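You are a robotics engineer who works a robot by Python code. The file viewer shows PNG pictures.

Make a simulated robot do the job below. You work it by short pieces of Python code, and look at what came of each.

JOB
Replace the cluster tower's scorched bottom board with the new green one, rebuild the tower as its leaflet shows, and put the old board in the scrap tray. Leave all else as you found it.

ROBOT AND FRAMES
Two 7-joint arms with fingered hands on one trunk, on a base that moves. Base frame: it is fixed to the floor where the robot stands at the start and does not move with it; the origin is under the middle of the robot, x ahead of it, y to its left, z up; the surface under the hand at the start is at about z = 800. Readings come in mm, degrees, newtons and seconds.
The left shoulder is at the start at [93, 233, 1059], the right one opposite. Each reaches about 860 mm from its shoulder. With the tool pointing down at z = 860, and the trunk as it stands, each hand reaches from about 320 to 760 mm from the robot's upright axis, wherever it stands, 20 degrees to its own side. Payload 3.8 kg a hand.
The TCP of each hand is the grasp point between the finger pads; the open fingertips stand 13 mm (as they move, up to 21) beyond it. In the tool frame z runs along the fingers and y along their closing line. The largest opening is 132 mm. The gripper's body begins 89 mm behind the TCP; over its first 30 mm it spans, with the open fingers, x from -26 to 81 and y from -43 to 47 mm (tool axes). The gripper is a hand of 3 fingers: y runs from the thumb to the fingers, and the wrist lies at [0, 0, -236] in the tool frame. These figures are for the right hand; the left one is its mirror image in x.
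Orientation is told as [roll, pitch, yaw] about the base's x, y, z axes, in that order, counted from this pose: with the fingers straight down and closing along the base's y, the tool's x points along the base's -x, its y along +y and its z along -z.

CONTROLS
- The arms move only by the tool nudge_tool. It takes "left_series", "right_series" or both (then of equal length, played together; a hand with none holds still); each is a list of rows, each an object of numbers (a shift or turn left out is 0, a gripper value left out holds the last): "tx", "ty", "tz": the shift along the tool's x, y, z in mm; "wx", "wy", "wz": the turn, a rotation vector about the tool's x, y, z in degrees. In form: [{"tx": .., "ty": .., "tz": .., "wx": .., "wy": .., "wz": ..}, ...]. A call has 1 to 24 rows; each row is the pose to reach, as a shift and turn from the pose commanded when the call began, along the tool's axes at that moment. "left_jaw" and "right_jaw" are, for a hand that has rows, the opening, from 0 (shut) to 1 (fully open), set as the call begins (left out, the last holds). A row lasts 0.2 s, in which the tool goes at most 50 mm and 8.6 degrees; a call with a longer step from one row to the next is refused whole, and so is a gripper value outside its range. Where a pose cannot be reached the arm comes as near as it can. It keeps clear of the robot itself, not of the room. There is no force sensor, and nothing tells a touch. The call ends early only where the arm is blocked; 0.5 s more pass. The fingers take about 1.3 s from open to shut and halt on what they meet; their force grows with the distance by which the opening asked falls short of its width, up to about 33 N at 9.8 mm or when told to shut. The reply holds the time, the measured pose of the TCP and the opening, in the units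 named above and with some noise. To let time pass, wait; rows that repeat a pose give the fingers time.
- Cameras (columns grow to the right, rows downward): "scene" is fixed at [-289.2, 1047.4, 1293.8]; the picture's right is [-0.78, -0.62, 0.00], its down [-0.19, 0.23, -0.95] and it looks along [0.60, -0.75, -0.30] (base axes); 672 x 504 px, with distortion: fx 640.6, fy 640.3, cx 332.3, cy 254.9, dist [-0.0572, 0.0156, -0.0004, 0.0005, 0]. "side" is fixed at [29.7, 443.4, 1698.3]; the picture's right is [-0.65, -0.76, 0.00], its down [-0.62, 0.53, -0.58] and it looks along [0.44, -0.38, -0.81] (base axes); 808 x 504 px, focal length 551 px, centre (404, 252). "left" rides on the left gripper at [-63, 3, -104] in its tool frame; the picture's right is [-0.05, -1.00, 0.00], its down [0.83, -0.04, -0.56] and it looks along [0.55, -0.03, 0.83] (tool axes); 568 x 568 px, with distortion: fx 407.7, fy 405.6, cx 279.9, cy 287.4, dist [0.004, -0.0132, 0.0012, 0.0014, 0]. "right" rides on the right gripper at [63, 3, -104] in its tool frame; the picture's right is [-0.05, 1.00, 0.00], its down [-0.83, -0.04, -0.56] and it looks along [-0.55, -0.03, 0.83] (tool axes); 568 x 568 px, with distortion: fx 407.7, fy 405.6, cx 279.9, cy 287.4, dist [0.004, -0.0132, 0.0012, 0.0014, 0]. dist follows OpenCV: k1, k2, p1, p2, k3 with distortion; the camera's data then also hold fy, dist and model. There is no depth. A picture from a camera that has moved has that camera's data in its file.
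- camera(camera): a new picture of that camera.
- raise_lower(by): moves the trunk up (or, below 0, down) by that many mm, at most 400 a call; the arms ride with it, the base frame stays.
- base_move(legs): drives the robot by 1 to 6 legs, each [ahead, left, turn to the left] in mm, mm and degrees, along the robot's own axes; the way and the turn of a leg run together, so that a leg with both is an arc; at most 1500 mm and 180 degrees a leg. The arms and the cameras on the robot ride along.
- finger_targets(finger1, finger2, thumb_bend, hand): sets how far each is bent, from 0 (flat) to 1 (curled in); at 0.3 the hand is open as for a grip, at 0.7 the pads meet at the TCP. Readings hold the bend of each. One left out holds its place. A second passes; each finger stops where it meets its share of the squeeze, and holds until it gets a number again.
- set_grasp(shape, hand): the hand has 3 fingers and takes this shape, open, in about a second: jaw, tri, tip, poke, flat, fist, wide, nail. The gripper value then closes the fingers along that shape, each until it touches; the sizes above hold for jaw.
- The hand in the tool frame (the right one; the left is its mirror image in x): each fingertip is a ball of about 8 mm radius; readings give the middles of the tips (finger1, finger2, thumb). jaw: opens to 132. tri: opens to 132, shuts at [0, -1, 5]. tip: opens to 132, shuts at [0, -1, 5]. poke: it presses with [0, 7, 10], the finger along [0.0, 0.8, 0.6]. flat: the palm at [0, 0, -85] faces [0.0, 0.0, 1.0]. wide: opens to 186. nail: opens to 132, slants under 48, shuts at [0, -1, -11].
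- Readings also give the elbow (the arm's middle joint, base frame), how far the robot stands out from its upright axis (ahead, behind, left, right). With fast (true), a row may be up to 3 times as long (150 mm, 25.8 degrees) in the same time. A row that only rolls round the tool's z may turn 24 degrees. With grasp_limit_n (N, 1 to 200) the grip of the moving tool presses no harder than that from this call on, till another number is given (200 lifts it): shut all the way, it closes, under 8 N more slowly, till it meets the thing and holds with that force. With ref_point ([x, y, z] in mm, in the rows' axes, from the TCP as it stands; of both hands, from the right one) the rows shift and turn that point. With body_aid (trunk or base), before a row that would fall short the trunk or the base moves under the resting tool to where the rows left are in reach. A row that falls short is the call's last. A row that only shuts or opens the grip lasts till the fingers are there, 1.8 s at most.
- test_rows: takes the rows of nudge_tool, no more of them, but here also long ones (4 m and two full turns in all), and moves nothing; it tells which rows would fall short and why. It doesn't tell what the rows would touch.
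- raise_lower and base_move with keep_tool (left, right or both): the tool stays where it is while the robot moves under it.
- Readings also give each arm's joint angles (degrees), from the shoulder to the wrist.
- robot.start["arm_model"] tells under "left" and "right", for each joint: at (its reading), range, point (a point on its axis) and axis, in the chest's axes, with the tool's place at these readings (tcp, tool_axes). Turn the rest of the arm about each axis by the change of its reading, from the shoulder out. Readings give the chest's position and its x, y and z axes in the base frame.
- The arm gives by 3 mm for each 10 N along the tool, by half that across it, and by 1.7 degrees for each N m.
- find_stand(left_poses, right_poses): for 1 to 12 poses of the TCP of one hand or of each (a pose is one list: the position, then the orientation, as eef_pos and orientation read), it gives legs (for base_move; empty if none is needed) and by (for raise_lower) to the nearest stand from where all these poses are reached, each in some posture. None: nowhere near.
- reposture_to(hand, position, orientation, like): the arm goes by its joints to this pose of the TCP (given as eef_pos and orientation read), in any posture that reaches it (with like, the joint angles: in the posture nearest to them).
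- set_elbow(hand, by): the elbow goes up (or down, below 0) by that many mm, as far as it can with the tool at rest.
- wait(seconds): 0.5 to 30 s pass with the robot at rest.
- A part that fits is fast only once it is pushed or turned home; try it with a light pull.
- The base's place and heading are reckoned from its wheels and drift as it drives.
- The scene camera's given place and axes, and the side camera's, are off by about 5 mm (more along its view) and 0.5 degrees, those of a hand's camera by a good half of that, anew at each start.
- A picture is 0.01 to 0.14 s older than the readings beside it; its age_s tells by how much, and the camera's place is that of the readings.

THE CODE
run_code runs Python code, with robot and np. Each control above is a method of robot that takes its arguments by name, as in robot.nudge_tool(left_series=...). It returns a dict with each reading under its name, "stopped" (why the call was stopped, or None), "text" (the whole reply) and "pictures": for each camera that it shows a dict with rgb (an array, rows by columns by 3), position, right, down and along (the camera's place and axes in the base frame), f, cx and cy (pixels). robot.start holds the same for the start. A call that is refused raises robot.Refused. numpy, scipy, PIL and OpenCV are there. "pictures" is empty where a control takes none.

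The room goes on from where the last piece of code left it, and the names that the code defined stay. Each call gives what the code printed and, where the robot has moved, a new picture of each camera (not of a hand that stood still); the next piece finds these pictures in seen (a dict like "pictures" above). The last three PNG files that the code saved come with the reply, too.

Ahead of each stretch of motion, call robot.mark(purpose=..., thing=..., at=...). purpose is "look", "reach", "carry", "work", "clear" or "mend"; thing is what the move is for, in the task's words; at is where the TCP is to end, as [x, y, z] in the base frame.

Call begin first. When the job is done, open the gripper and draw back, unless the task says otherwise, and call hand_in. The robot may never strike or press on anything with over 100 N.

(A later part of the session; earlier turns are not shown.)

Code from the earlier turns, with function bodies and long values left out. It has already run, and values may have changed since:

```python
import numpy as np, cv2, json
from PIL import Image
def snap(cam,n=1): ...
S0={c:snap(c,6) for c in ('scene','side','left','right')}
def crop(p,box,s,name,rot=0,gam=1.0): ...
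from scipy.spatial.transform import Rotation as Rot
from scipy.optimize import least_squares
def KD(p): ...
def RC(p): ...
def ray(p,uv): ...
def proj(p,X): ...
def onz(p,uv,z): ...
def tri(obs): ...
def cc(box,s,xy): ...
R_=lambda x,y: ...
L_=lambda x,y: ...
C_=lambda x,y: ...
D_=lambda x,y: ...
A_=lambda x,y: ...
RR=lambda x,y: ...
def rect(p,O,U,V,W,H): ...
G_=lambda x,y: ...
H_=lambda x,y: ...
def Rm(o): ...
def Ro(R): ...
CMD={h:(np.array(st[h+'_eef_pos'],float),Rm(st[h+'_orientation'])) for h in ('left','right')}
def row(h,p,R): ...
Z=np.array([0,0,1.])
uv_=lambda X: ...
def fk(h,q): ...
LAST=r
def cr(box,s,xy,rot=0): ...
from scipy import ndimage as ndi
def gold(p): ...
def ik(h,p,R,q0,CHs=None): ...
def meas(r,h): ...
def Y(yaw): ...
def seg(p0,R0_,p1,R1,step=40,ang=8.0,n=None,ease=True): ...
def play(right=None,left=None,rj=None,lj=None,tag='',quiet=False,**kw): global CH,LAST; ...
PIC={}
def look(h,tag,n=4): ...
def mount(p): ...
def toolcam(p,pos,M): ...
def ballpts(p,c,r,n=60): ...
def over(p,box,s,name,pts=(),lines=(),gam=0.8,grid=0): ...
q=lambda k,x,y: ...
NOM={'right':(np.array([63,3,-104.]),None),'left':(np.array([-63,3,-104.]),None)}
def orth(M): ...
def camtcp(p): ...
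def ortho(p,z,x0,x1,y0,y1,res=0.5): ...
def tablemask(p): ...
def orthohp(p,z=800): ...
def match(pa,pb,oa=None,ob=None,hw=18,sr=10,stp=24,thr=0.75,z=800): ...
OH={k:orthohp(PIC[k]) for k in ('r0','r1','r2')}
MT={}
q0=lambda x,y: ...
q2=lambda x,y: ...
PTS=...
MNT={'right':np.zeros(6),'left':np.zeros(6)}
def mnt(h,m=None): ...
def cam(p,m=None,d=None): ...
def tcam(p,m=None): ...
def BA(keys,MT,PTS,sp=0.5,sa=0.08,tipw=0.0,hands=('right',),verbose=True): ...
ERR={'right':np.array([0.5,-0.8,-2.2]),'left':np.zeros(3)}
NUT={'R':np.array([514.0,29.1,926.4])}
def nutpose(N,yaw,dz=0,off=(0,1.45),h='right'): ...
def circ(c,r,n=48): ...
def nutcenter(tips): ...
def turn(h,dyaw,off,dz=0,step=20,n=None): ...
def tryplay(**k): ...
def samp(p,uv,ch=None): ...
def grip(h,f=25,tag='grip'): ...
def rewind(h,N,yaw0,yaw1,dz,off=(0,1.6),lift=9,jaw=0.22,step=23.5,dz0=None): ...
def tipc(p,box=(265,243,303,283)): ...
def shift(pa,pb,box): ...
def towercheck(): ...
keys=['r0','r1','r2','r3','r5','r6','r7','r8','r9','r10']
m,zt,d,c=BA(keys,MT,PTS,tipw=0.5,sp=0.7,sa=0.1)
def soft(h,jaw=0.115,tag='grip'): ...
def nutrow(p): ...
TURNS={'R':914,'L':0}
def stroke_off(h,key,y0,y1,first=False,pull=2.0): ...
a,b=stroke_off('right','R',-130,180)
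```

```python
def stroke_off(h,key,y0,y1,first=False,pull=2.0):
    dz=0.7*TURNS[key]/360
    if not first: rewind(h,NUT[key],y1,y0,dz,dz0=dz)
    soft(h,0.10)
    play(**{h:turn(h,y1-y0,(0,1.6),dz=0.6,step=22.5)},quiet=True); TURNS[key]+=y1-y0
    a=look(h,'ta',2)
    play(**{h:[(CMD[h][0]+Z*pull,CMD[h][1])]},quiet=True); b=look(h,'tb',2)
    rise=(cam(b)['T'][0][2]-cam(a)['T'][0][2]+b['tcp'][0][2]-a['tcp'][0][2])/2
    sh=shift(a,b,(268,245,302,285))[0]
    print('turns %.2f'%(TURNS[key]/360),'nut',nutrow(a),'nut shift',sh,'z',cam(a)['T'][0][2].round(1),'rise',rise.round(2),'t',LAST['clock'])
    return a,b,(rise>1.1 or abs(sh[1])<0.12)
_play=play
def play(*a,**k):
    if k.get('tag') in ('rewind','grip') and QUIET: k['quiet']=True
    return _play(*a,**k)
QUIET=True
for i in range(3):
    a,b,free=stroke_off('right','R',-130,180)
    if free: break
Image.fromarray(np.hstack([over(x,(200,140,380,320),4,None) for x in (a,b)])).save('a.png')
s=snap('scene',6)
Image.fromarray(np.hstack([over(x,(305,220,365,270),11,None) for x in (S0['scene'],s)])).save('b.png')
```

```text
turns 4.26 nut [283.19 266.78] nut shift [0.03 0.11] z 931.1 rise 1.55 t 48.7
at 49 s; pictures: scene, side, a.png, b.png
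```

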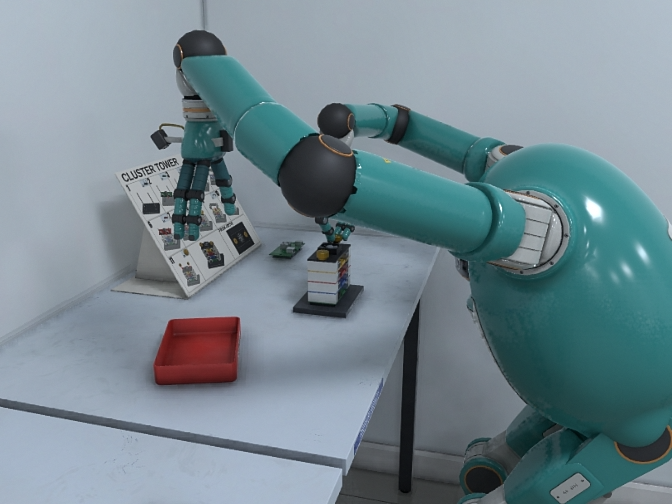

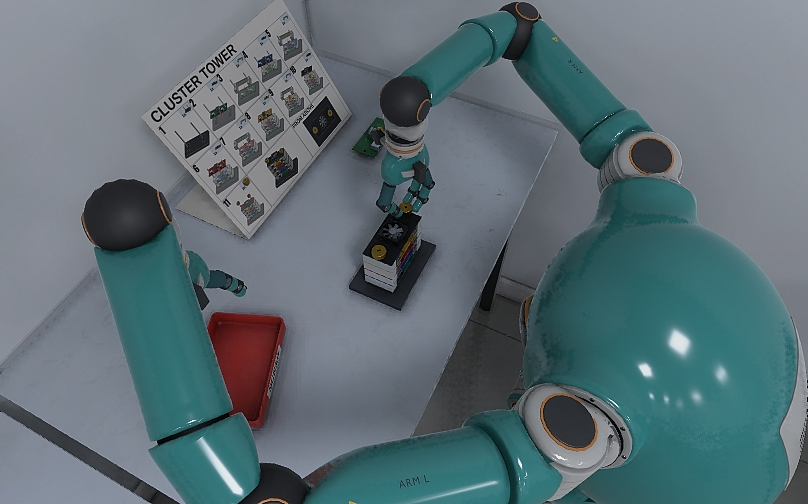

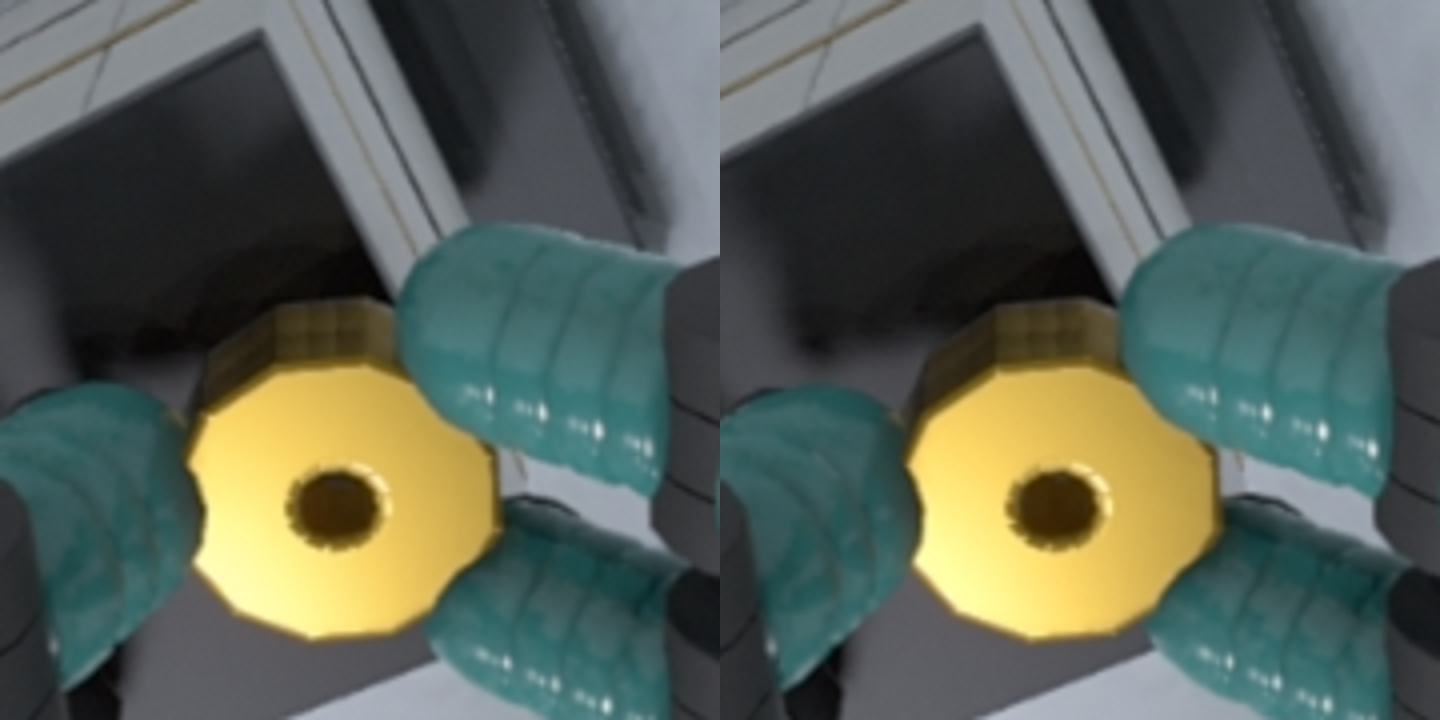

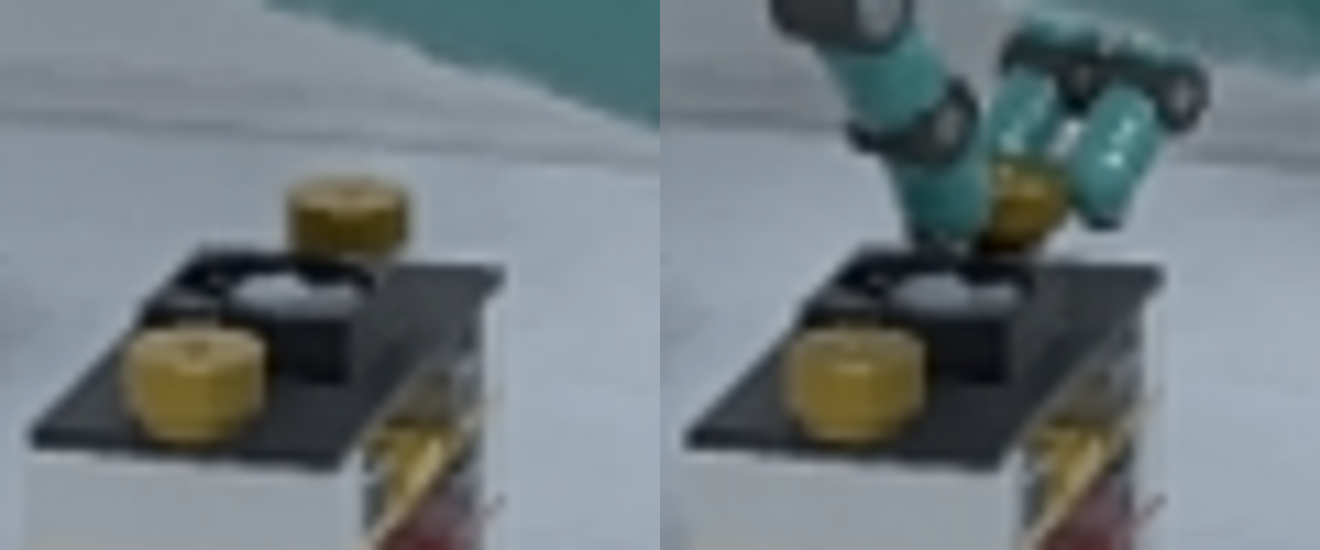

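```python
TH=np.radians(23.6); U=np.array([np.cos(TH),np.sin(TH),0]);V=np.array([-np.sin(TH),np.cos(TH),0]); YAW=23.6
C0=np.array([493.5,76.5,0.])
def W(u,v,z): return C0+u*U+v*V+z*Z
def yawof(R): return Ro(R)[2]
def path(pts,Ra,Rb,r=30,vmax=42,v0=8,v1=6,slow0=0,slow1=0,rot=(0,0),dyaw=None,acc=14,nmin=0,vs=None):
    """rounded polyline; slow0/slow1: mm at the ends taken slowly; rot: mm at the ends with no turning"""
    pts=[np.array(p,float) for p in pts]; D=[pts[0]]
    for i in range(1,len(pts)-1):
        a,b,c=pts[i-1:i+2]; la,lc=np.linalg.norm(b-a),np.linalg.norm(c-b)
        ri=r[i-1] if np.ndim(r) else r
        ra=min(ri,la*(1 if i==1 else .5)); rc=min(ri,lc*(1 if i==len(pts)-2 else .5))
        p=b+(a-b)/la*ra;q_=b+(c-b)/lc*rc
        D+=[(1-t)**2*p+2*t*(1-t)*b+t*t*q_ for t in np.linspace(0,1,12)]
    D.append(pts[-1]); D=np.array(D); s=np.r_[0,np.cumsum(np.linalg.norm(np.diff(D,axis=0),axis=1))]; L=s[-1]
    S=np.linspace(0,L,600); 
    if dyaw is None: w=Rot.from_matrix(Rb@Ra.T).as_rotvec(); A=np.degrees(np.linalg.norm(w)); Rf=lambda f:Rot.from_rotvec(w*f).as_matrix()@Ra
    else:
        Rz=lambda f:Rot.from_euler('z',dyaw*f,degrees=True).as_matrix(); w=Rot.from_matrix((Rz(1)@Ra).T@Rb).as_rotvec()
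        A=np.hypot(dyaw,np.degrees(np.linalg.norm(w))); Rf=lambda f:Rz(f)@Ra@Rot.from_rotvec(w*f).as_matrix()
    Lr=max(L-rot[0]-rot[1],1e-6); F=np.clip((S-rot[0])/Lr,0,1)
    v=np.minimum(vmax,np.minimum(np.sqrt(v0**2+2*acc*np.clip(S-slow0,0,None)),np.sqrt(v1**2+2*acc*np.clip(L-slow1-S,0,None))))
    if vs is not None: v=np.minimum(v,vs(np.array([np.interp(S,s,D[:,k]) for k in range(3)]).T))
    dt=np.maximum(np.diff(S)/((v[1:]+v[:-1])/2),np.diff(F)*A/8.3); T=np.r_[0,np.cumsum(dt)]
    n=max(nmin,int(np.ceil(T[-1]))); Sk=np.interp(np.linspace(0,T[-1],n+1)[1:],T,S)
    return [(np.array([np.interp(x,s,D[:,k]) for k in range(3)]),Rf(np.clip((x-rot[0])/Lr,0,1))) for x in Sk]
print('free nut in hand',nutrow(PIC['tb']),cam(PIC['tb'])['T'][0])
NUT['L']=NUT['R']+104*V
SPOT={'nutR':W(-95,-125,0),'nutL':W(85,135,0)}
p0,Ra=CMD['right']; pe,Rb=nutpose([*SPOT['nutR'][:2],815.9-1.2],100)
rr=path([p0,p0+Z*32,np.r_[pe[:2],p0[2]+32],pe+Z*8],Ra,Rb,r=(16,70),v0=6,slow0=12,v1=10,rot=(14,10),dyaw=-80)
pl,Rl=CMD['left']; mid=NUT['L']+V*25+Z*(1020-927)
ll=path([pl,mid],Rl,Y(-70),v0=10,v1=12,nmin=len(rr))
print(len(rr),len(ll)); 
print(robot.test_rows(right_series=[row('right',*x) for x in rr],left_series=[row('left',*x) for x in ll])['text'])
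look('left','l0') if 'left' in NOM and NOM['left'][1] is not None else None
NOM['left']=(NOM['left'][0],np.diag([-1,1,1])@NOM['right'][1]@np.diag([-1,1,1]))
look('left','l0',4); print(mount(PIC['l0']),NOM['left'])
robot.mark(purpose='carry',thing='right nut',at=[float(x) for x in pe])
play(right=rr,left=ll,lj=0.3); look('left','l1'); look('right','r14')
print(LAST['right_elbow'],uv_(LAST['right_elbow']))
```

```text
free nut in hand [283.25 266.84] [514.09  30.02 932.58]
13 13
every row is in reach
left fingertips at the last pose, as now bent (base frame): [[536.0, 160.0, 1016.0], [528.0, 183.0, 1016.0], [392.0, 121.0, 1017.0]]
right fingertips at the last pose, as now bent (base frame): [[444.0, -90.0, 819.0], [439.0, -66.0, 819.0], [473.0, -72.0, 821.0]]
(array([ -61.72,    3.53, -104.89]), array([[-0.05, -1.  , -0.  ],
       [ 0.83, -0.04, -0.56],
       [ 0.56, -0.03,  0.83]])) (array([ -63.,    3., -104.]), array([[-0.05, -1.  , -0.  ],
       [ 0.83, -0.04, -0.56],
       [ 0.56, -0.03,  0.83]]))
 right t 51.8 pos [456.2 -75.3 824.4] ori [0.0, 0.0, 100.2] err [-0.72 -0.57 -0.4 ] [0.  0.  0.2] w 16.5 tips [[12.0, 14.7, 5.2], [-11.5, 16.5, 4.9], [-0.2, -16.1, 4.5]] q [116.5, 78.5, -83.6, 142.0, 94.0, -78.6, -77.4]
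 left t 51.8 pos [ 462.3  147.8 1020.5] ori [0.2, -0.1, -69.9] err [-0.6   1.04  0.3 ] [-0.03 -0.22  0.1 ] w 41.0 tips [[-12.4, 28.7, 4.4], [11.9, 28.4, 4.4], [-0.2, -28.3, 4.3]] q [134.8, 48.9, -67.2, 99.0, -67.1, 102.6, -99.4]
[543.1, -356.8, 1115.8] [-128.02 -416.92 1115.8 ]
at 52 s; pictures: scene, right, left, side
```

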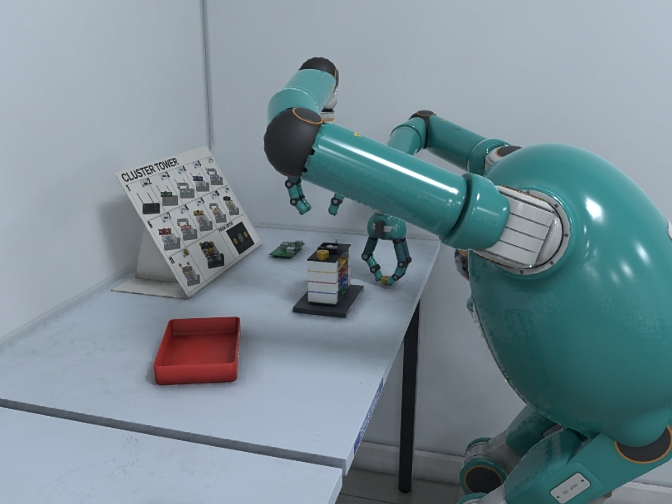

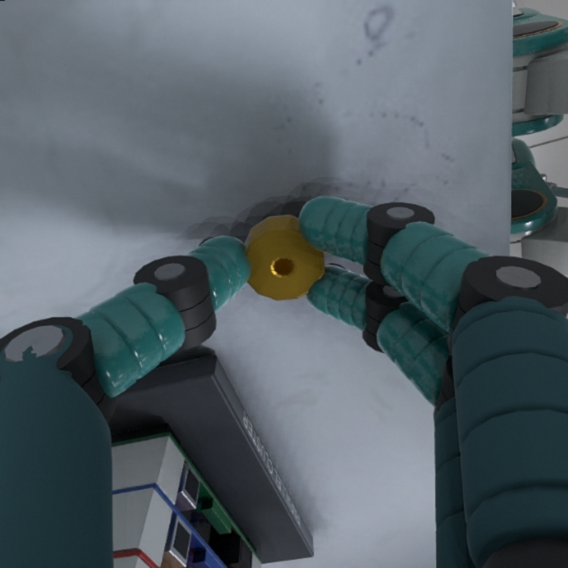

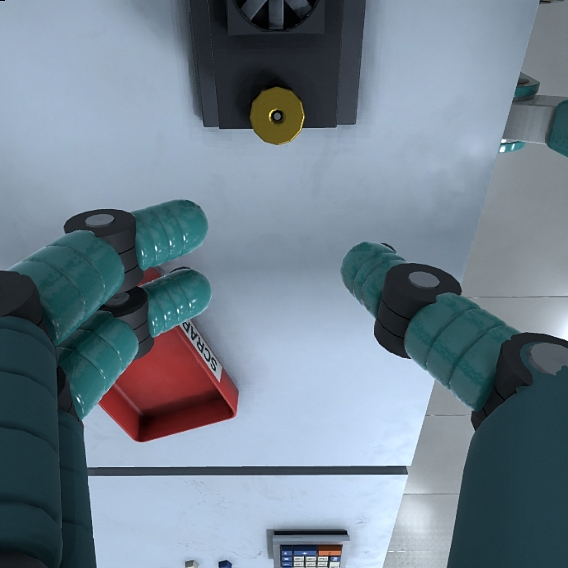

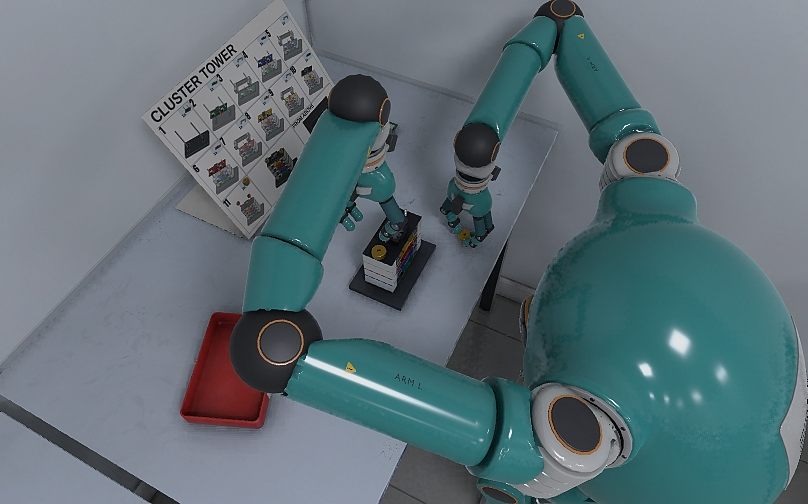

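```python
c_=cam(PIC['l1']); tl=tipc(PIC['l1'],(265,104,290,129)); print(tl,onz(c_,tl,926.4),NUT['L'])
ERR['left']=np.array([-0.3,0.7,0.0])
pl,Rl=CMD['left']; ll=path([pl,nutpose(NUT['L'],-140,32,h='left')[0]],Rl,Y(-140),v0=12,v1=8)
p0,Ra=CMD['right']; rr=seg(p0,Ra,p0-Z*8.8,Ra,n=3)
robot.mark(purpose='carry',thing='right nut',at=[float(x) for x in rr[-1][0]])
play(right=rr,left=ll,lj=0.24); look('left','l2'); look('right','r15')
print('nut shift in hand',shift(PIC['r14'],PIC['r15'],(268,245,302,285)),cam(PIC['r15'])['T'][0])
Image.fromarray(np.hstack([over(PIC[k],(180,0,400,260),3.5,None) for k in ('l1','l2')])).save('a.png')
```

```text
[274.54 114.83] [475.13 124.18 926.4 ] [472.91 123.85 927.2 ]
 right t 54.0 pos [457.3 -73.8 815.7] ori [-0.1, 0.0, 100.2] err [ 0.38  0.93 -0.3 ] [ 0.02 -0.1   0.2 ] w 16.8 tips [[11.6, 14.2, 4.9], [-12.1, 14.7, 5.0], [0.5, -15.1, 3.2]] q [115.2, 77.9, -84.3, 141.8, 92.0, -78.0, -77.2]
 left t 54.0 pos [471.9 124.5 961. ] ori [0.0, 0.0, -139.9] err [-0.38  0.24  0.6 ] [0.  0.  0.1] w 32.7 tips [[-11.3, 22.2, 5.2], [12.7, 22.7, 4.9], [0.3, -24.3, 3.8]] q [126.9, 43.9, -66.2, 101.4, -74.7, 100.0, -165.6]
nut shift in hand (array([-0.61,  1.34], dtype=float32), 0.99) [458.05 -73.98 817.04]
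at 54 s; pictures: scene, right, left, side, a.png
```

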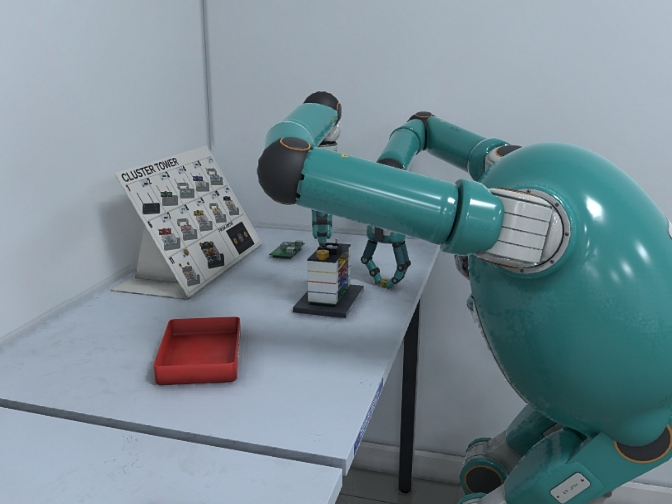

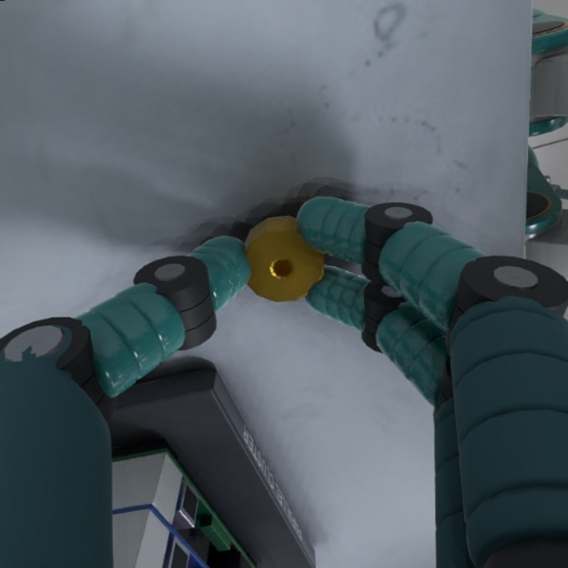

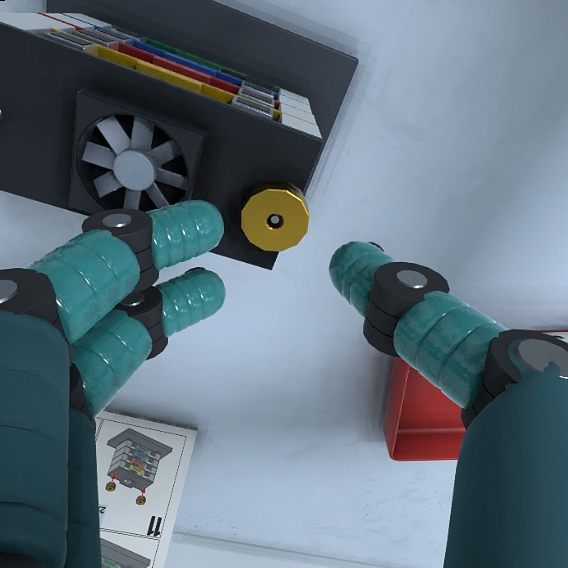

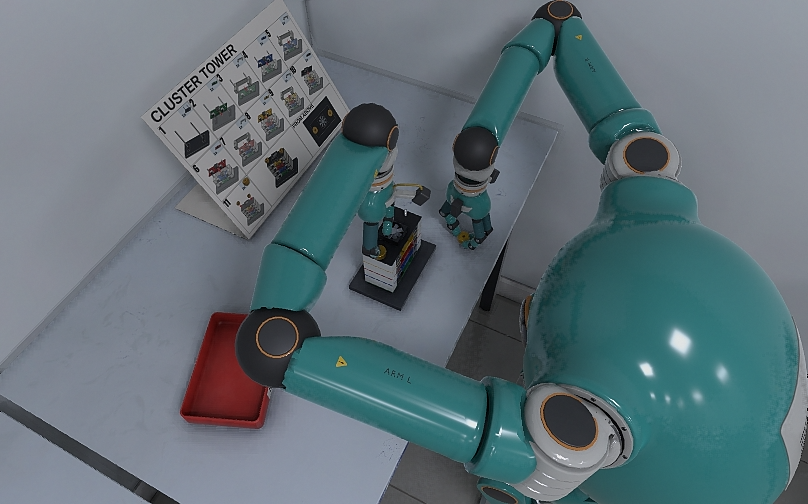

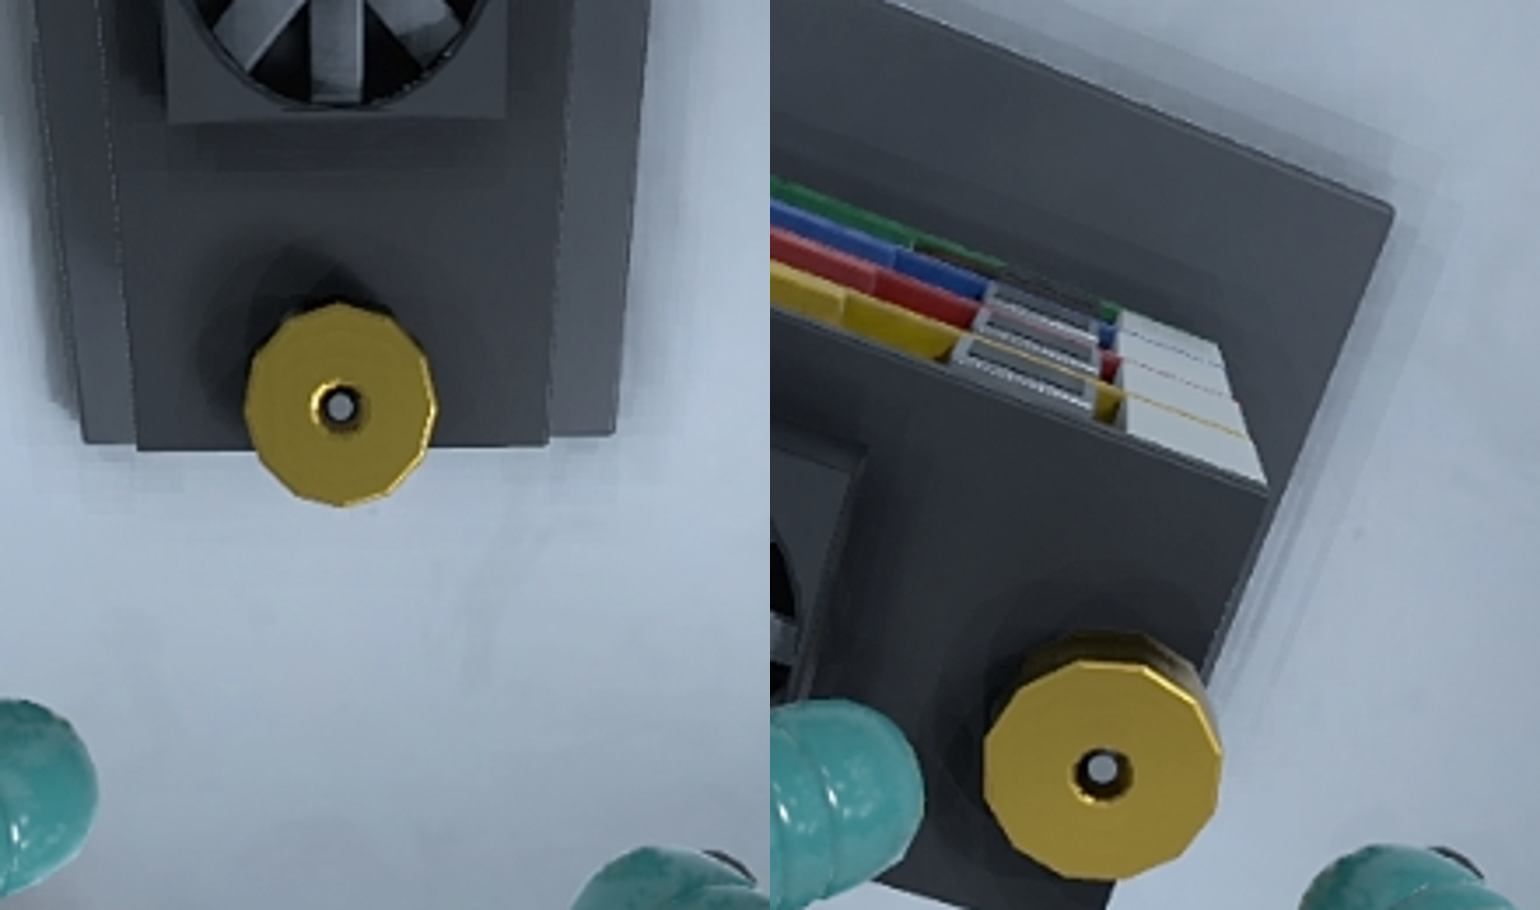

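```python
def tealness(p):
    a=p['rgb'].astype(np.float32); return (a[...,1]*0.6+a[...,2]*0.4-a[...,0])/(a.mean(2)+15)
def fittips(p,r=8.2):
    tc=tcam(p); T=tealness(p); out=[]
    for i,c0 in enumerate(p['tips']):
        u0=proj(tc,c0); sil=proj(tc,ballpts(tc,c0,r,90)); inward=proj(tc,c0+np.array([0,-np.sign(c0[1]),0.9]))-u0; inward/=np.linalg.norm(inward)
        E=[]
        for s_ in sil:
            d=(s_-u0)/np.linalg.norm(s_-u0)
            if d@inward<0.15: continue
            t=np.arange(-11,11.01,0.25); pr=ndi.map_coordinates(T,[(s_[1]+t*d[1]),(s_[0]+t*d[0])],order=1)
            g=-np.gradient(ndi.gaussian_filter1d(pr,3)); j=g.argmax()
            if pr[:6].mean()-pr[-6:].mean()>0.2 and 3<j<len(t)-4: E.append(s_+t[j]*d)
        if len(E)<12: out.append(None); continue
        rs=ray(tc,np.array(E)); D=np.linalg.norm(c0-tc['position']); al=np.arcsin(r/D)
        s=least_squares(lambda u:(np.arccos(rs@ray(tc,u))-al)*400,u0,loss='soft_l1',f_scale=0.5); out.append(s.x)
    return out
TIPOBS=[]
for k in ('r1','r2','r3','r8','r11','l1','l2'):
    ft=fittips(PIC[k]); print(k,[None if u is None else (u-proj(tcam(PIC[k]),PIC[k]['tips'][i])).round(1) for i,u in enumerate(ft)])
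    TIPOBS+=[(k,i,u) for i,u in enumerate(ft) if u is not None]
l1=lambda x,y:cc((180,0),3.5,(x,y)); l2=lambda x,y:cc((180,0),3.5,(x-770,y))
PTS['nutL']={'r0':q0(177,293),'l1':l1(340,406),'l2':l2(1102,767)}
PTS['lidNL']={'r0':q0(120,537),'l1':l1(549,444),'l2':l2(1268,491)}
PTS['lidFL']={'r0':q0(198,129),'l1':l1(137,451),'l2':np.array([272.2,268.6])}
PTS['baseNL']={'r0':q0(203,795),'l1':l1(616,434),'l2':l2(1394,211)}
PTS['fanNL']={'r0':q0(399,432),'l1':l1(505,118),'l2':l2(866,459)}
PTS['hub']['l2']=np.array([134.0,170.5])
for k in ('l0','l1','l2'): OH[k]=orthohp(PIC[k])
for a,b in (('l1','l2'),('l0','l1'),('l0','l2'),('r0','l2'),('r0','l1')):
    ua,ub=match(PIC[a],PIC[b],OH[a],OH[b]); MT[a,b]=(ua[::max(1,len(ua)//40)],ub[::max(1,len(ua)//40)]); print(a,b,len(ua))
keys=['r0','r1','r2','r3','r6','r7','r8','r11','l0','l1','l2']
m,zt,d,c=BA(keys,MT,PTS,tipw=0.8,sp=0.7,sa=0.1,hands=('right','left'))
for n,o in PTS.items(): X,e=tri([(c[k],u) for k,u in o.items()]); print(n,X,uv_(X),np.abs(e).max())
```

```text
r1 [array([2.8, 5. ]), array([3.9, 3.4]), array([-2.8,  1. ])]
r2 [array([0.8, 3.3]), array([1.7, 1.9]), array([1. , 0.2])]
r3 [array([-0.6, -2.3]), array([-0.8,  2. ]), array([3.3, 1.2])]
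r8 [array([-1.7,  7.9]), array([0.2, 4.3]), array([ 2.1, -3.4])]
r11 [array([-2.1,  3.8]), array([-0.7,  1.9]), array([0.5, 1.6])]
l1 [array([-3.7,  5.5]), array([-4.4,  3.4]), array([-1.8,  2.9])]
l2 [array([-8.,  2.]), array([-7.7,  1.1]), array([-1.1,  1.1])]
l1 l2 19
l0 l1 13
l0 l2 9
r0 l2 13
r0 l1 19
mount {'right': array([-1.2 ,  0.61,  1.18, -0.06, -0.02,  0.02]), 'left': array([ 0.52, -1.09,  1.94,  0.1 , -0.06, -0.01])} sd [0.31 0.25 0.53 0.05 0.05 0.12 0.44 0.39 0.63 0.09 0.09 0.12 0.75] zt 799.688071773217 medres 0.25665950103313406
   r0 [-0.46 -0.42 -0.08 -0.05 -0.02 -0.05] true-cmd [ 0.93  0.53 -0.21] [-0.07  0.01 -0.02]
   r1 [ 0.53  0.24  0.35  0.08 -0.17  0.04] true-cmd [ 1.82  0.74 -0.42] [-0.14 -0.    0.1 ]
   r2 [ 0.21 -0.84  0.05 -0.06 -0.01 -0.01] true-cmd [ 0.79 -1.52 -2.12] [-0.26 -0.11  0.09]
   r3 [ 0.23  0.31  0.04  0.07 -0.    0.05] true-cmd [ 0.97 -1.74 -1.16] [-0.17 -0.05  0.25]
   r6 [ 0.51 -0.5  -0.72 -0.03  0.03 -0.05] true-cmd [ 0.55 -0.94 -1.02] [-0.03  0.22  0.16]
   r7 [-0.91  0.36  0.31  0.03  0.   -0.03] true-cmd [ 0.74 -1.48 -3.17] [-0.49  0.01 -0.13]
   r8 [-0.08  0.02 -0.38  0.    0.02  0.03] true-cmd [ 1.48 -1.37 -0.71] [ 0.01 -0.15 -0.19]
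   r11 [-0. -0. -0. -0.  0.  0.] true-cmd [ 0.71 -0.72  0.4 ] [ 0.03 -0.1  -0.32]
   l0 [-0.28 -0.1  -0.31  0.02  0.05 -0.03] true-cmd [-1.8  -0.26  0.73] [0.1  0.03 0.01]
   l1 [ 0.09 -0.08  0.66  0.01  0.05 -0.05] true-cmd [-0.03  0.11  1.14] [ 0.01 -0.23 -0.  ]
   l2 [ 0.    1.21  0.05 -0.04  0.06  0.09] true-cmd [0.93 0.21 0.37] [-0.11 -0.03  0.08]
nutR [514.24  28.51 925.38] [ -0.21 -52.28 925.38] 0.2
lidNR [491.03   9.64 911.21] [-29.03 -60.28 911.21] 0.4
lidFR [543.6   33.1  911.81] [ 28.54 -59.83 911.81] 0.3
hub [493.36  76.27 922.56] [ -0.22  -0.15 922.56] 0.5
fanFR [519.7   65.82 923.82] [ 19.73 -20.28 923.82] 0.6
fanNR [483.16  49.56 923.86] [-20.26 -20.55 923.86] 1.0
baseNR [475.87 -18.3  814.27] [-54.11 -79.81 814.27] 0.2
baseFR [574.88  24.91 812.79] [ 53.92 -79.85 812.79] 0.1
nutL [472.52 123.59 926.18] [ -0.37  51.55 926.18] 0.7
lidNL [442.93 119.08 912.23] [-29.29  59.27 912.23] 0.5
lidFL [495.85 143.35 910.  ] [ 28.92  60.31 910.  ] 0.2
baseNL [411.88 125.92 816.13] [-55.01  77.97 816.13] 0.4
fanNL [466.94  86.88 920.72] [-20.18  20.15 920.72] 1.8
at 54 s; pictures: none, as the robot has not moved
```

```python
MNT['right']=m['right'].copy(); MNT['left']=m['left'].copy(); MNT['right'][2]-=0.25; MNT['left'][2]-=0.25; ZT=800.0
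C0=np.array([493.38,76.1,0.]); YAW=23.69; TH=np.radians(YAW); U=np.array([np.cos(TH),np.sin(TH),0]);V=np.array([-np.sin(TH),np.cos(TH),0])
NUT['L']=W(0,52,927.2); NUT['R']=W(0,-52,927.2)
REC={'nutR_down':(CMD['right'],cam(PIC['r15'])['T'])}
ERR['left']=np.array([0.3,0.3,0.5])
p0,Ra=CMD['right']; pe=W(0,-175,965)
rr=[(p0,Ra),(p0+Z*1,Ra)]+path([p0+Z,p0+Z*70,pe],Ra,Y(YAW+90),r=45,v0=10,v1=10,rot=(20,0))
ll=path([CMD['left'][0],nutpose(NUT['L'],-140,0.3,(0,1.6),'left')[0]],Y(-140),Y(-140),v0=8,v1=4,nmin=5)
robot.mark(purpose='reach',thing='left nut',at=[float(x) for x in ll[-1][0]])
play(right=rr,left=ll,rj=0.40,lj=0.21); look('left','l3'); look('right','r16')
p=PIC['l3'];print(nutrow(p),tipc(p,(262,243,296,283)),onz(tcam(p),tipc(p,(262,243,296,283)),cam(p)['T'][0][2]-925.7),cam(p)['T'][0],fittips(p))
```

```text
right t 56.3 pos [562.9 -84.  964.4] ori [0.0, 0.2, 113.7] err [-0.79  0.15 -0.6 ] [-0.18 -0.08  0.01] w 52.3 tips [[11.9, 33.2, 4.9], [-11.8, 33.8, 5.4], [0.3, -34.2, 4.4]] q [126.8, 83.9, -74.2, 117.3, 111.9, -96.1, -116.5]
 left t 56.3 pos [469.8 124.8 930. ] ori [0.0, 0.0, -140.0] err [-1.36  0.16  1.8 ] [0. 0. 0.] w 26.6 tips [[-11.6, 20.9, 4.6], [12.1, 22.3, 6.2], [0.7, -23.2, 4.1]] q [123.8, 43.9, -67.5, 104.1, -77.7, 97.6, -164.6]
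[nan nan] [268.58 265.96] [0.15 1.74 3.09] [470.28 125.72 928.79] [array([203.68, 227.49]), array([205.66, 291.52]), array([347.79, 267.51])]
at 56 s; pictures: scene, right, left, side
```

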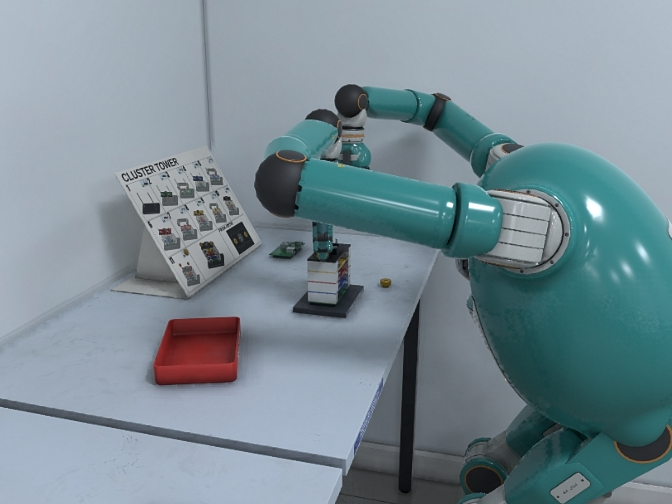

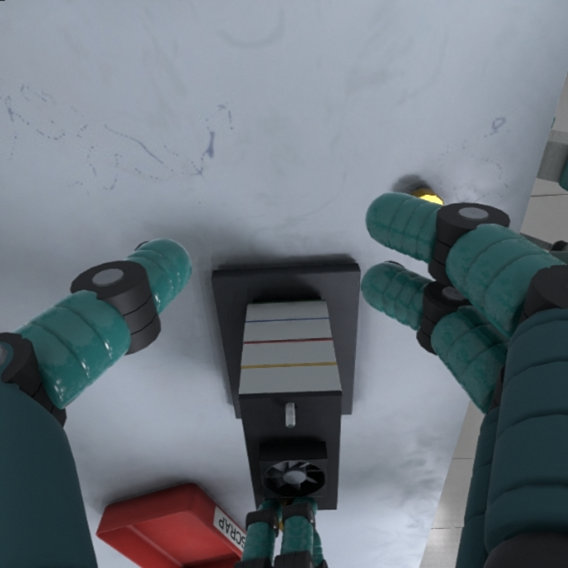

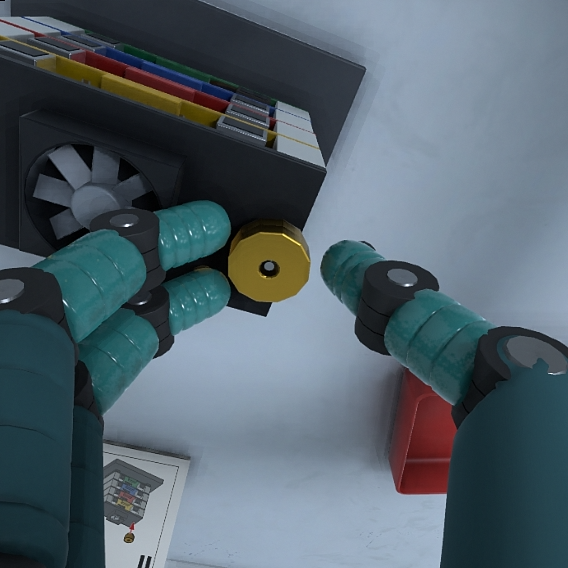

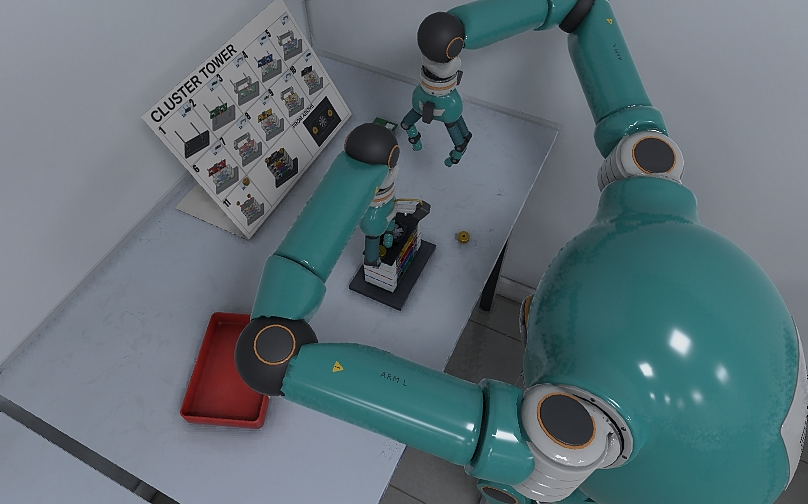

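```python
NCX={'right':284,'left':270}
def nutrow(p):
    a=p['rgb'].astype(float)[...,0]; x0,y0=NCX[p['hand']]-19,240; sub=a[y0:y0+52,x0:x0+38]
    ref=np.median(sub[10:-10]); bl=p['rgb'].astype(float)[y0:y0+52,x0:x0+38]
    m=(sub<0.72*ref)|((bl[...,2]>0.85*bl[...,0]))
    lab,n=ndi.label(m); best=None
    for i in range(1,n+1):
        mm=ndi.binary_fill_holes(lab==i)
        if mm[0].any() or mm[-1].any() or mm[:,0].any() or mm[:,-1].any(): continue
        if best is None or mm.sum()>best.sum(): best=mm
    if best is None: return np.array([np.nan,np.nan])
    return np.array(ndi.center_of_mass(best))[::-1]+[x0,y0]
def nbox(h): return (NCX[h]-17,247,NCX[h]+17,287)
def pulltest(h,pull=2.0):
    a=look(h,'ta',2)
    play(**{h:[(CMD[h][0]+Z*pull,CMD[h][1])]},quiet=True); b=look(h,'tb',2)
    rise=(cam(b)['T'][0][2]-cam(a)['T'][0][2]+b['tcp'][0][2]-a['tcp'][0][2])/2
    sh=shift(a,b,nbox(h))[0]; print('pull: nut',nutrow(a),'shift',sh,'z',cam(a)['T'][0][2].round(1),'rise',rise.round(2),'t',LAST['clock'])
    return rise>1.1
rows=turn('left',328,(0,1.6),dz=0.6,step=22.5)
print(robot.test_rows(left_series=[row('left',*x) for x in rows])['text'][:200])
robot.mark(purpose='work',thing='left nut',at=[472,124,929])
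play(left=[CMD['left']],lj=0.08,grasp_limit_n=25); look('left','l4')
play(left=turn('left',16,(0,1.6),n=2)+turn('left',328,(0,1.6),dz=0.65,n=41)[4::3]); look('left','l5'); TURNS['L']=328
towercheck()
rewind('left',NUT['L'],188,-140,0.65,jaw=0.21); look('left','l6')
Image.fromarray(np.hstack([over(PIC[k],(215,210,325,315),3.6,None) for k in ('l3','l4','l5','l6')])).save('a.png')
print([nutrow(PIC[k]) for k in ('l3','l4','l5','l6')])
```

```text
left hand would fall short: row 9, 10, 11, 12, 13, 14, 15 (row 9: joint 6, 7 at its end (1 is at the shoulder); short by 1.0 mm and 154.0 degrees; another posture of the arm reaches the last pose; wit
 left t 57.3 pos [470.3 125.5 928.9] ori [0.0, 0.0, -139.9] err [-0.86  0.86  0.7 ] [0.  0.  0.1] w 16.4 tips [[-11.4, 15.0, 4.3], [11.7, 15.0, 5.4], [-0.4, -16.0, 4.1]] q [123.8, 43.9, -67.6, 104.1, -77.7, 97.6, -164.5]
 left t 60.9 pos [471.  125.5 928.8] ori [0.1, 0.0, -171.5] err [-0.96  0.5  -0.05] [-0.1  -0.01  0.5 ] w 16.3 tips [[-12.2, 14.4, 4.3], [11.7, 15.0, 5.4], [0.6, -15.6, 2.6]] q [153.1, 45.7, -105.5, 104.0, -56.6, 70.7, 152.4]
[('side FL', 'x'), ('side NL', array([ 0.58, -0.13], dtype=float32), 0.34), ('side NR', array([-0.07, -0.2 ], dtype=float32), 0.99), ('scene FL', array([ 0.18, -0.04], dtype=float32), 0.99), ('scene NL', array([-0.06,  0.  ], dtype=float32), 1.0), ('scene NR', array([-0.2 , -0.01], dtype=float32), 1.0)]
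[array([269.08, 268.34]), array([269.15, 269.53]), array([268.6 , 269.87]), array([270.86, 270.66])]
at 66 s; pictures: scene, side, a.png
```

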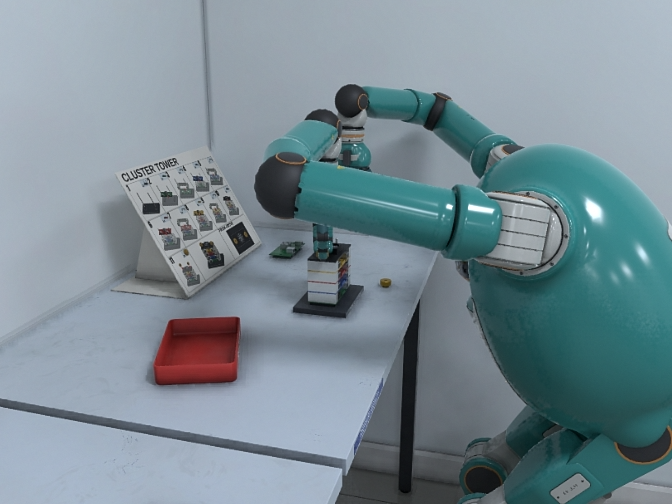

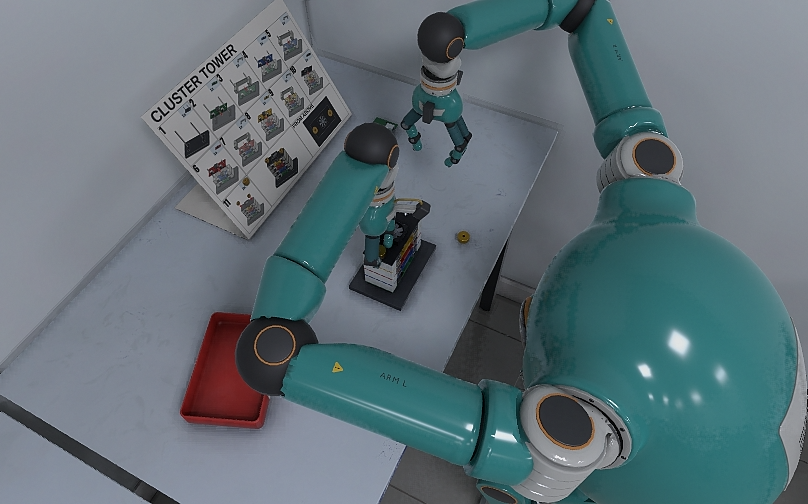

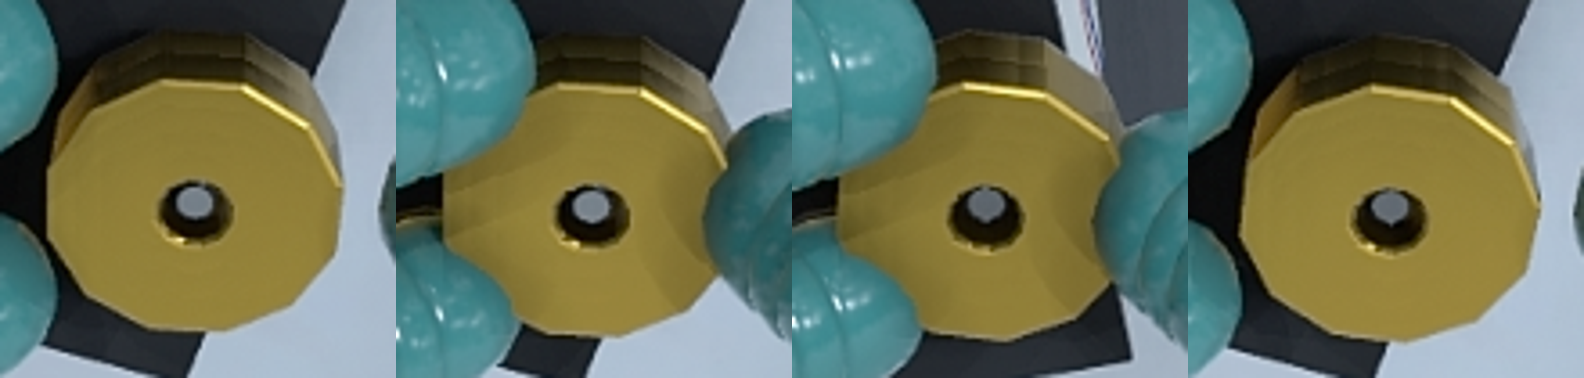

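```python
for i in range(3):
    if i: rewind('left',NUT['L'],200,-140,0.7*TURNS['L']/360+0.3,jaw=0.21)
    soft('left',0.10)
    play(left=turn('left',340,(0,1.6),dz=0.66,step=23),tag='turn'); TURNS['L']+=340; look('left','l%d'%(7+i))
    print(TURNS['L']/360,nutrow(PIC['l%d'%(7+i)]))
free=pulltest('left'); print(free)
Image.fromarray(np.hstack([over(PIC[k],(215,210,325,315),3.6,None) for k in ('l7','l8','l9','tb')])).save('a.png')
```

```text
turn left t 70.5 pos [471.5 124.3 930.8] ori [-0.1, 0.0, -159.8] err [-0.14 -0.62  1.59] [0.09 0.03 0.2 ] w 16.8 tips [[-11.4, 13.6, 5.4], [12.2, 16.0, 5.3], [0.4, -17.7, 4.2]] q [152.1, 45.6, -104.6, 104.0, -57.4, 71.3, 164.7]
1.8555555555555556 [270.2  271.94]
turn left t 79.7 pos [469.9 124.4 930.5] ori [-0.1, 0.1, -159.9] err [-1.74 -0.52  0.34] [ 0.13 -0.06  0.1 ] w 16.4 tips [[-11.8, 13.6, 4.1], [12.5, 14.4, 4.4], [-0.5, -16.8, 3.2]] q [149.8, 46.3, -101.1, 104.0, -59.4, 73.7, 166.1]
2.8 [270.65 271.56]
turn left t 89.1 pos [471.  125.7 930.6] ori [0.0, 0.0, -160.0] err [-0.64  0.78 -0.22] [ 0.  0. -0.] w 17.2 tips [[-11.7, 14.5, 4.9], [12.1, 15.8, 5.4], [0.4, -16.6, 2.5]] q [148.1, 46.7, -98.8, 104.0, -60.7, 75.3, 166.7]
3.7444444444444445 [269.22 269.93]
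pull: nut [269.24 269.94] shift [-0.62 -0.47] z 931.3 rise 0.36 t 89.6
False
at 90 s; pictures: scene, left, side, a.png
```

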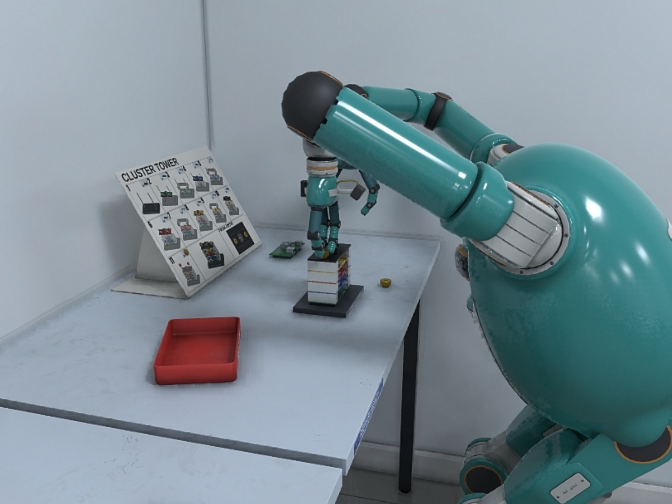

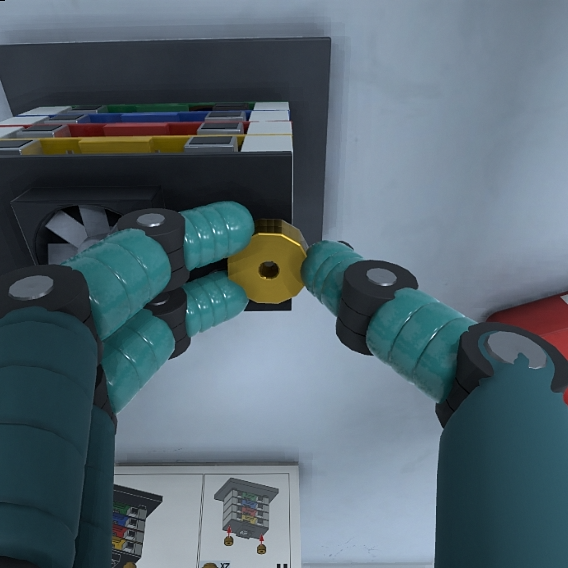

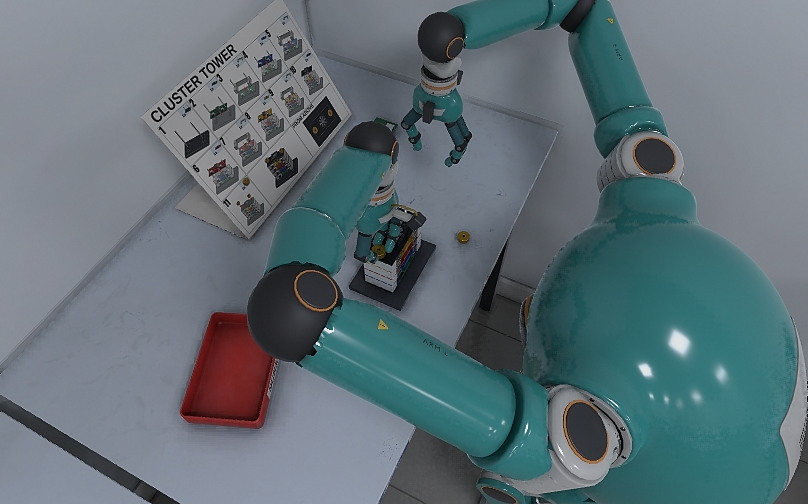

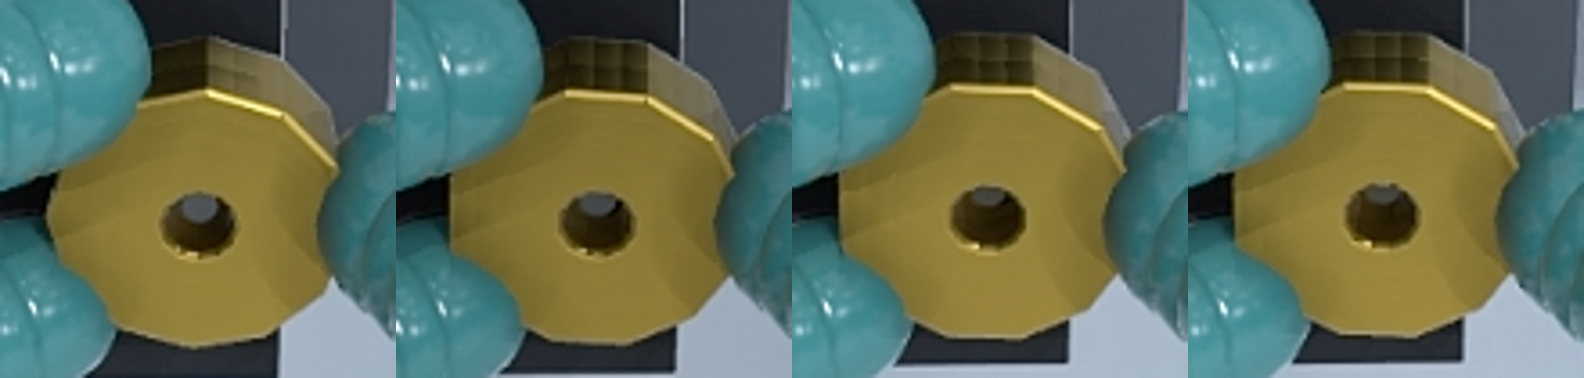

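```python
rewind('left',NUT['L'],200,-80,0.7*TURNS['L']/360+0.3,jaw=0.21)
soft('left',0.10)
play(left=turn('left',195,(0,1.6),dz=0.4,step=23),tag='turn'); TURNS['L']+=195
free=pulltest('left'); print(free,TURNS['L']/360)
crop(PIC['r16'],(200,240,380,540),4,'a.png',180,0.7)
```

```text
turn left t 96.6 pos [473.4 124.3 932.1] ori [0.0, 0.0, 115.2] err [-0.24  0.21  0.88] [0.  0.  0.2] w 17.3 tips [[-12.0, 14.9, 3.9], [12.5, 17.6, 4.8], [0.1, -16.6, 4.4]] q [137.9, 46.8, -85.0, 103.3, -68.2, 85.1, 86.2]
pull: nut [267.89 270.96] shift [ 0.34 -0.31] z 931.6 rise 2.3 t 97.1
True 4.286111111111111
at 97 s; pictures: scene, left, side, a.png
```

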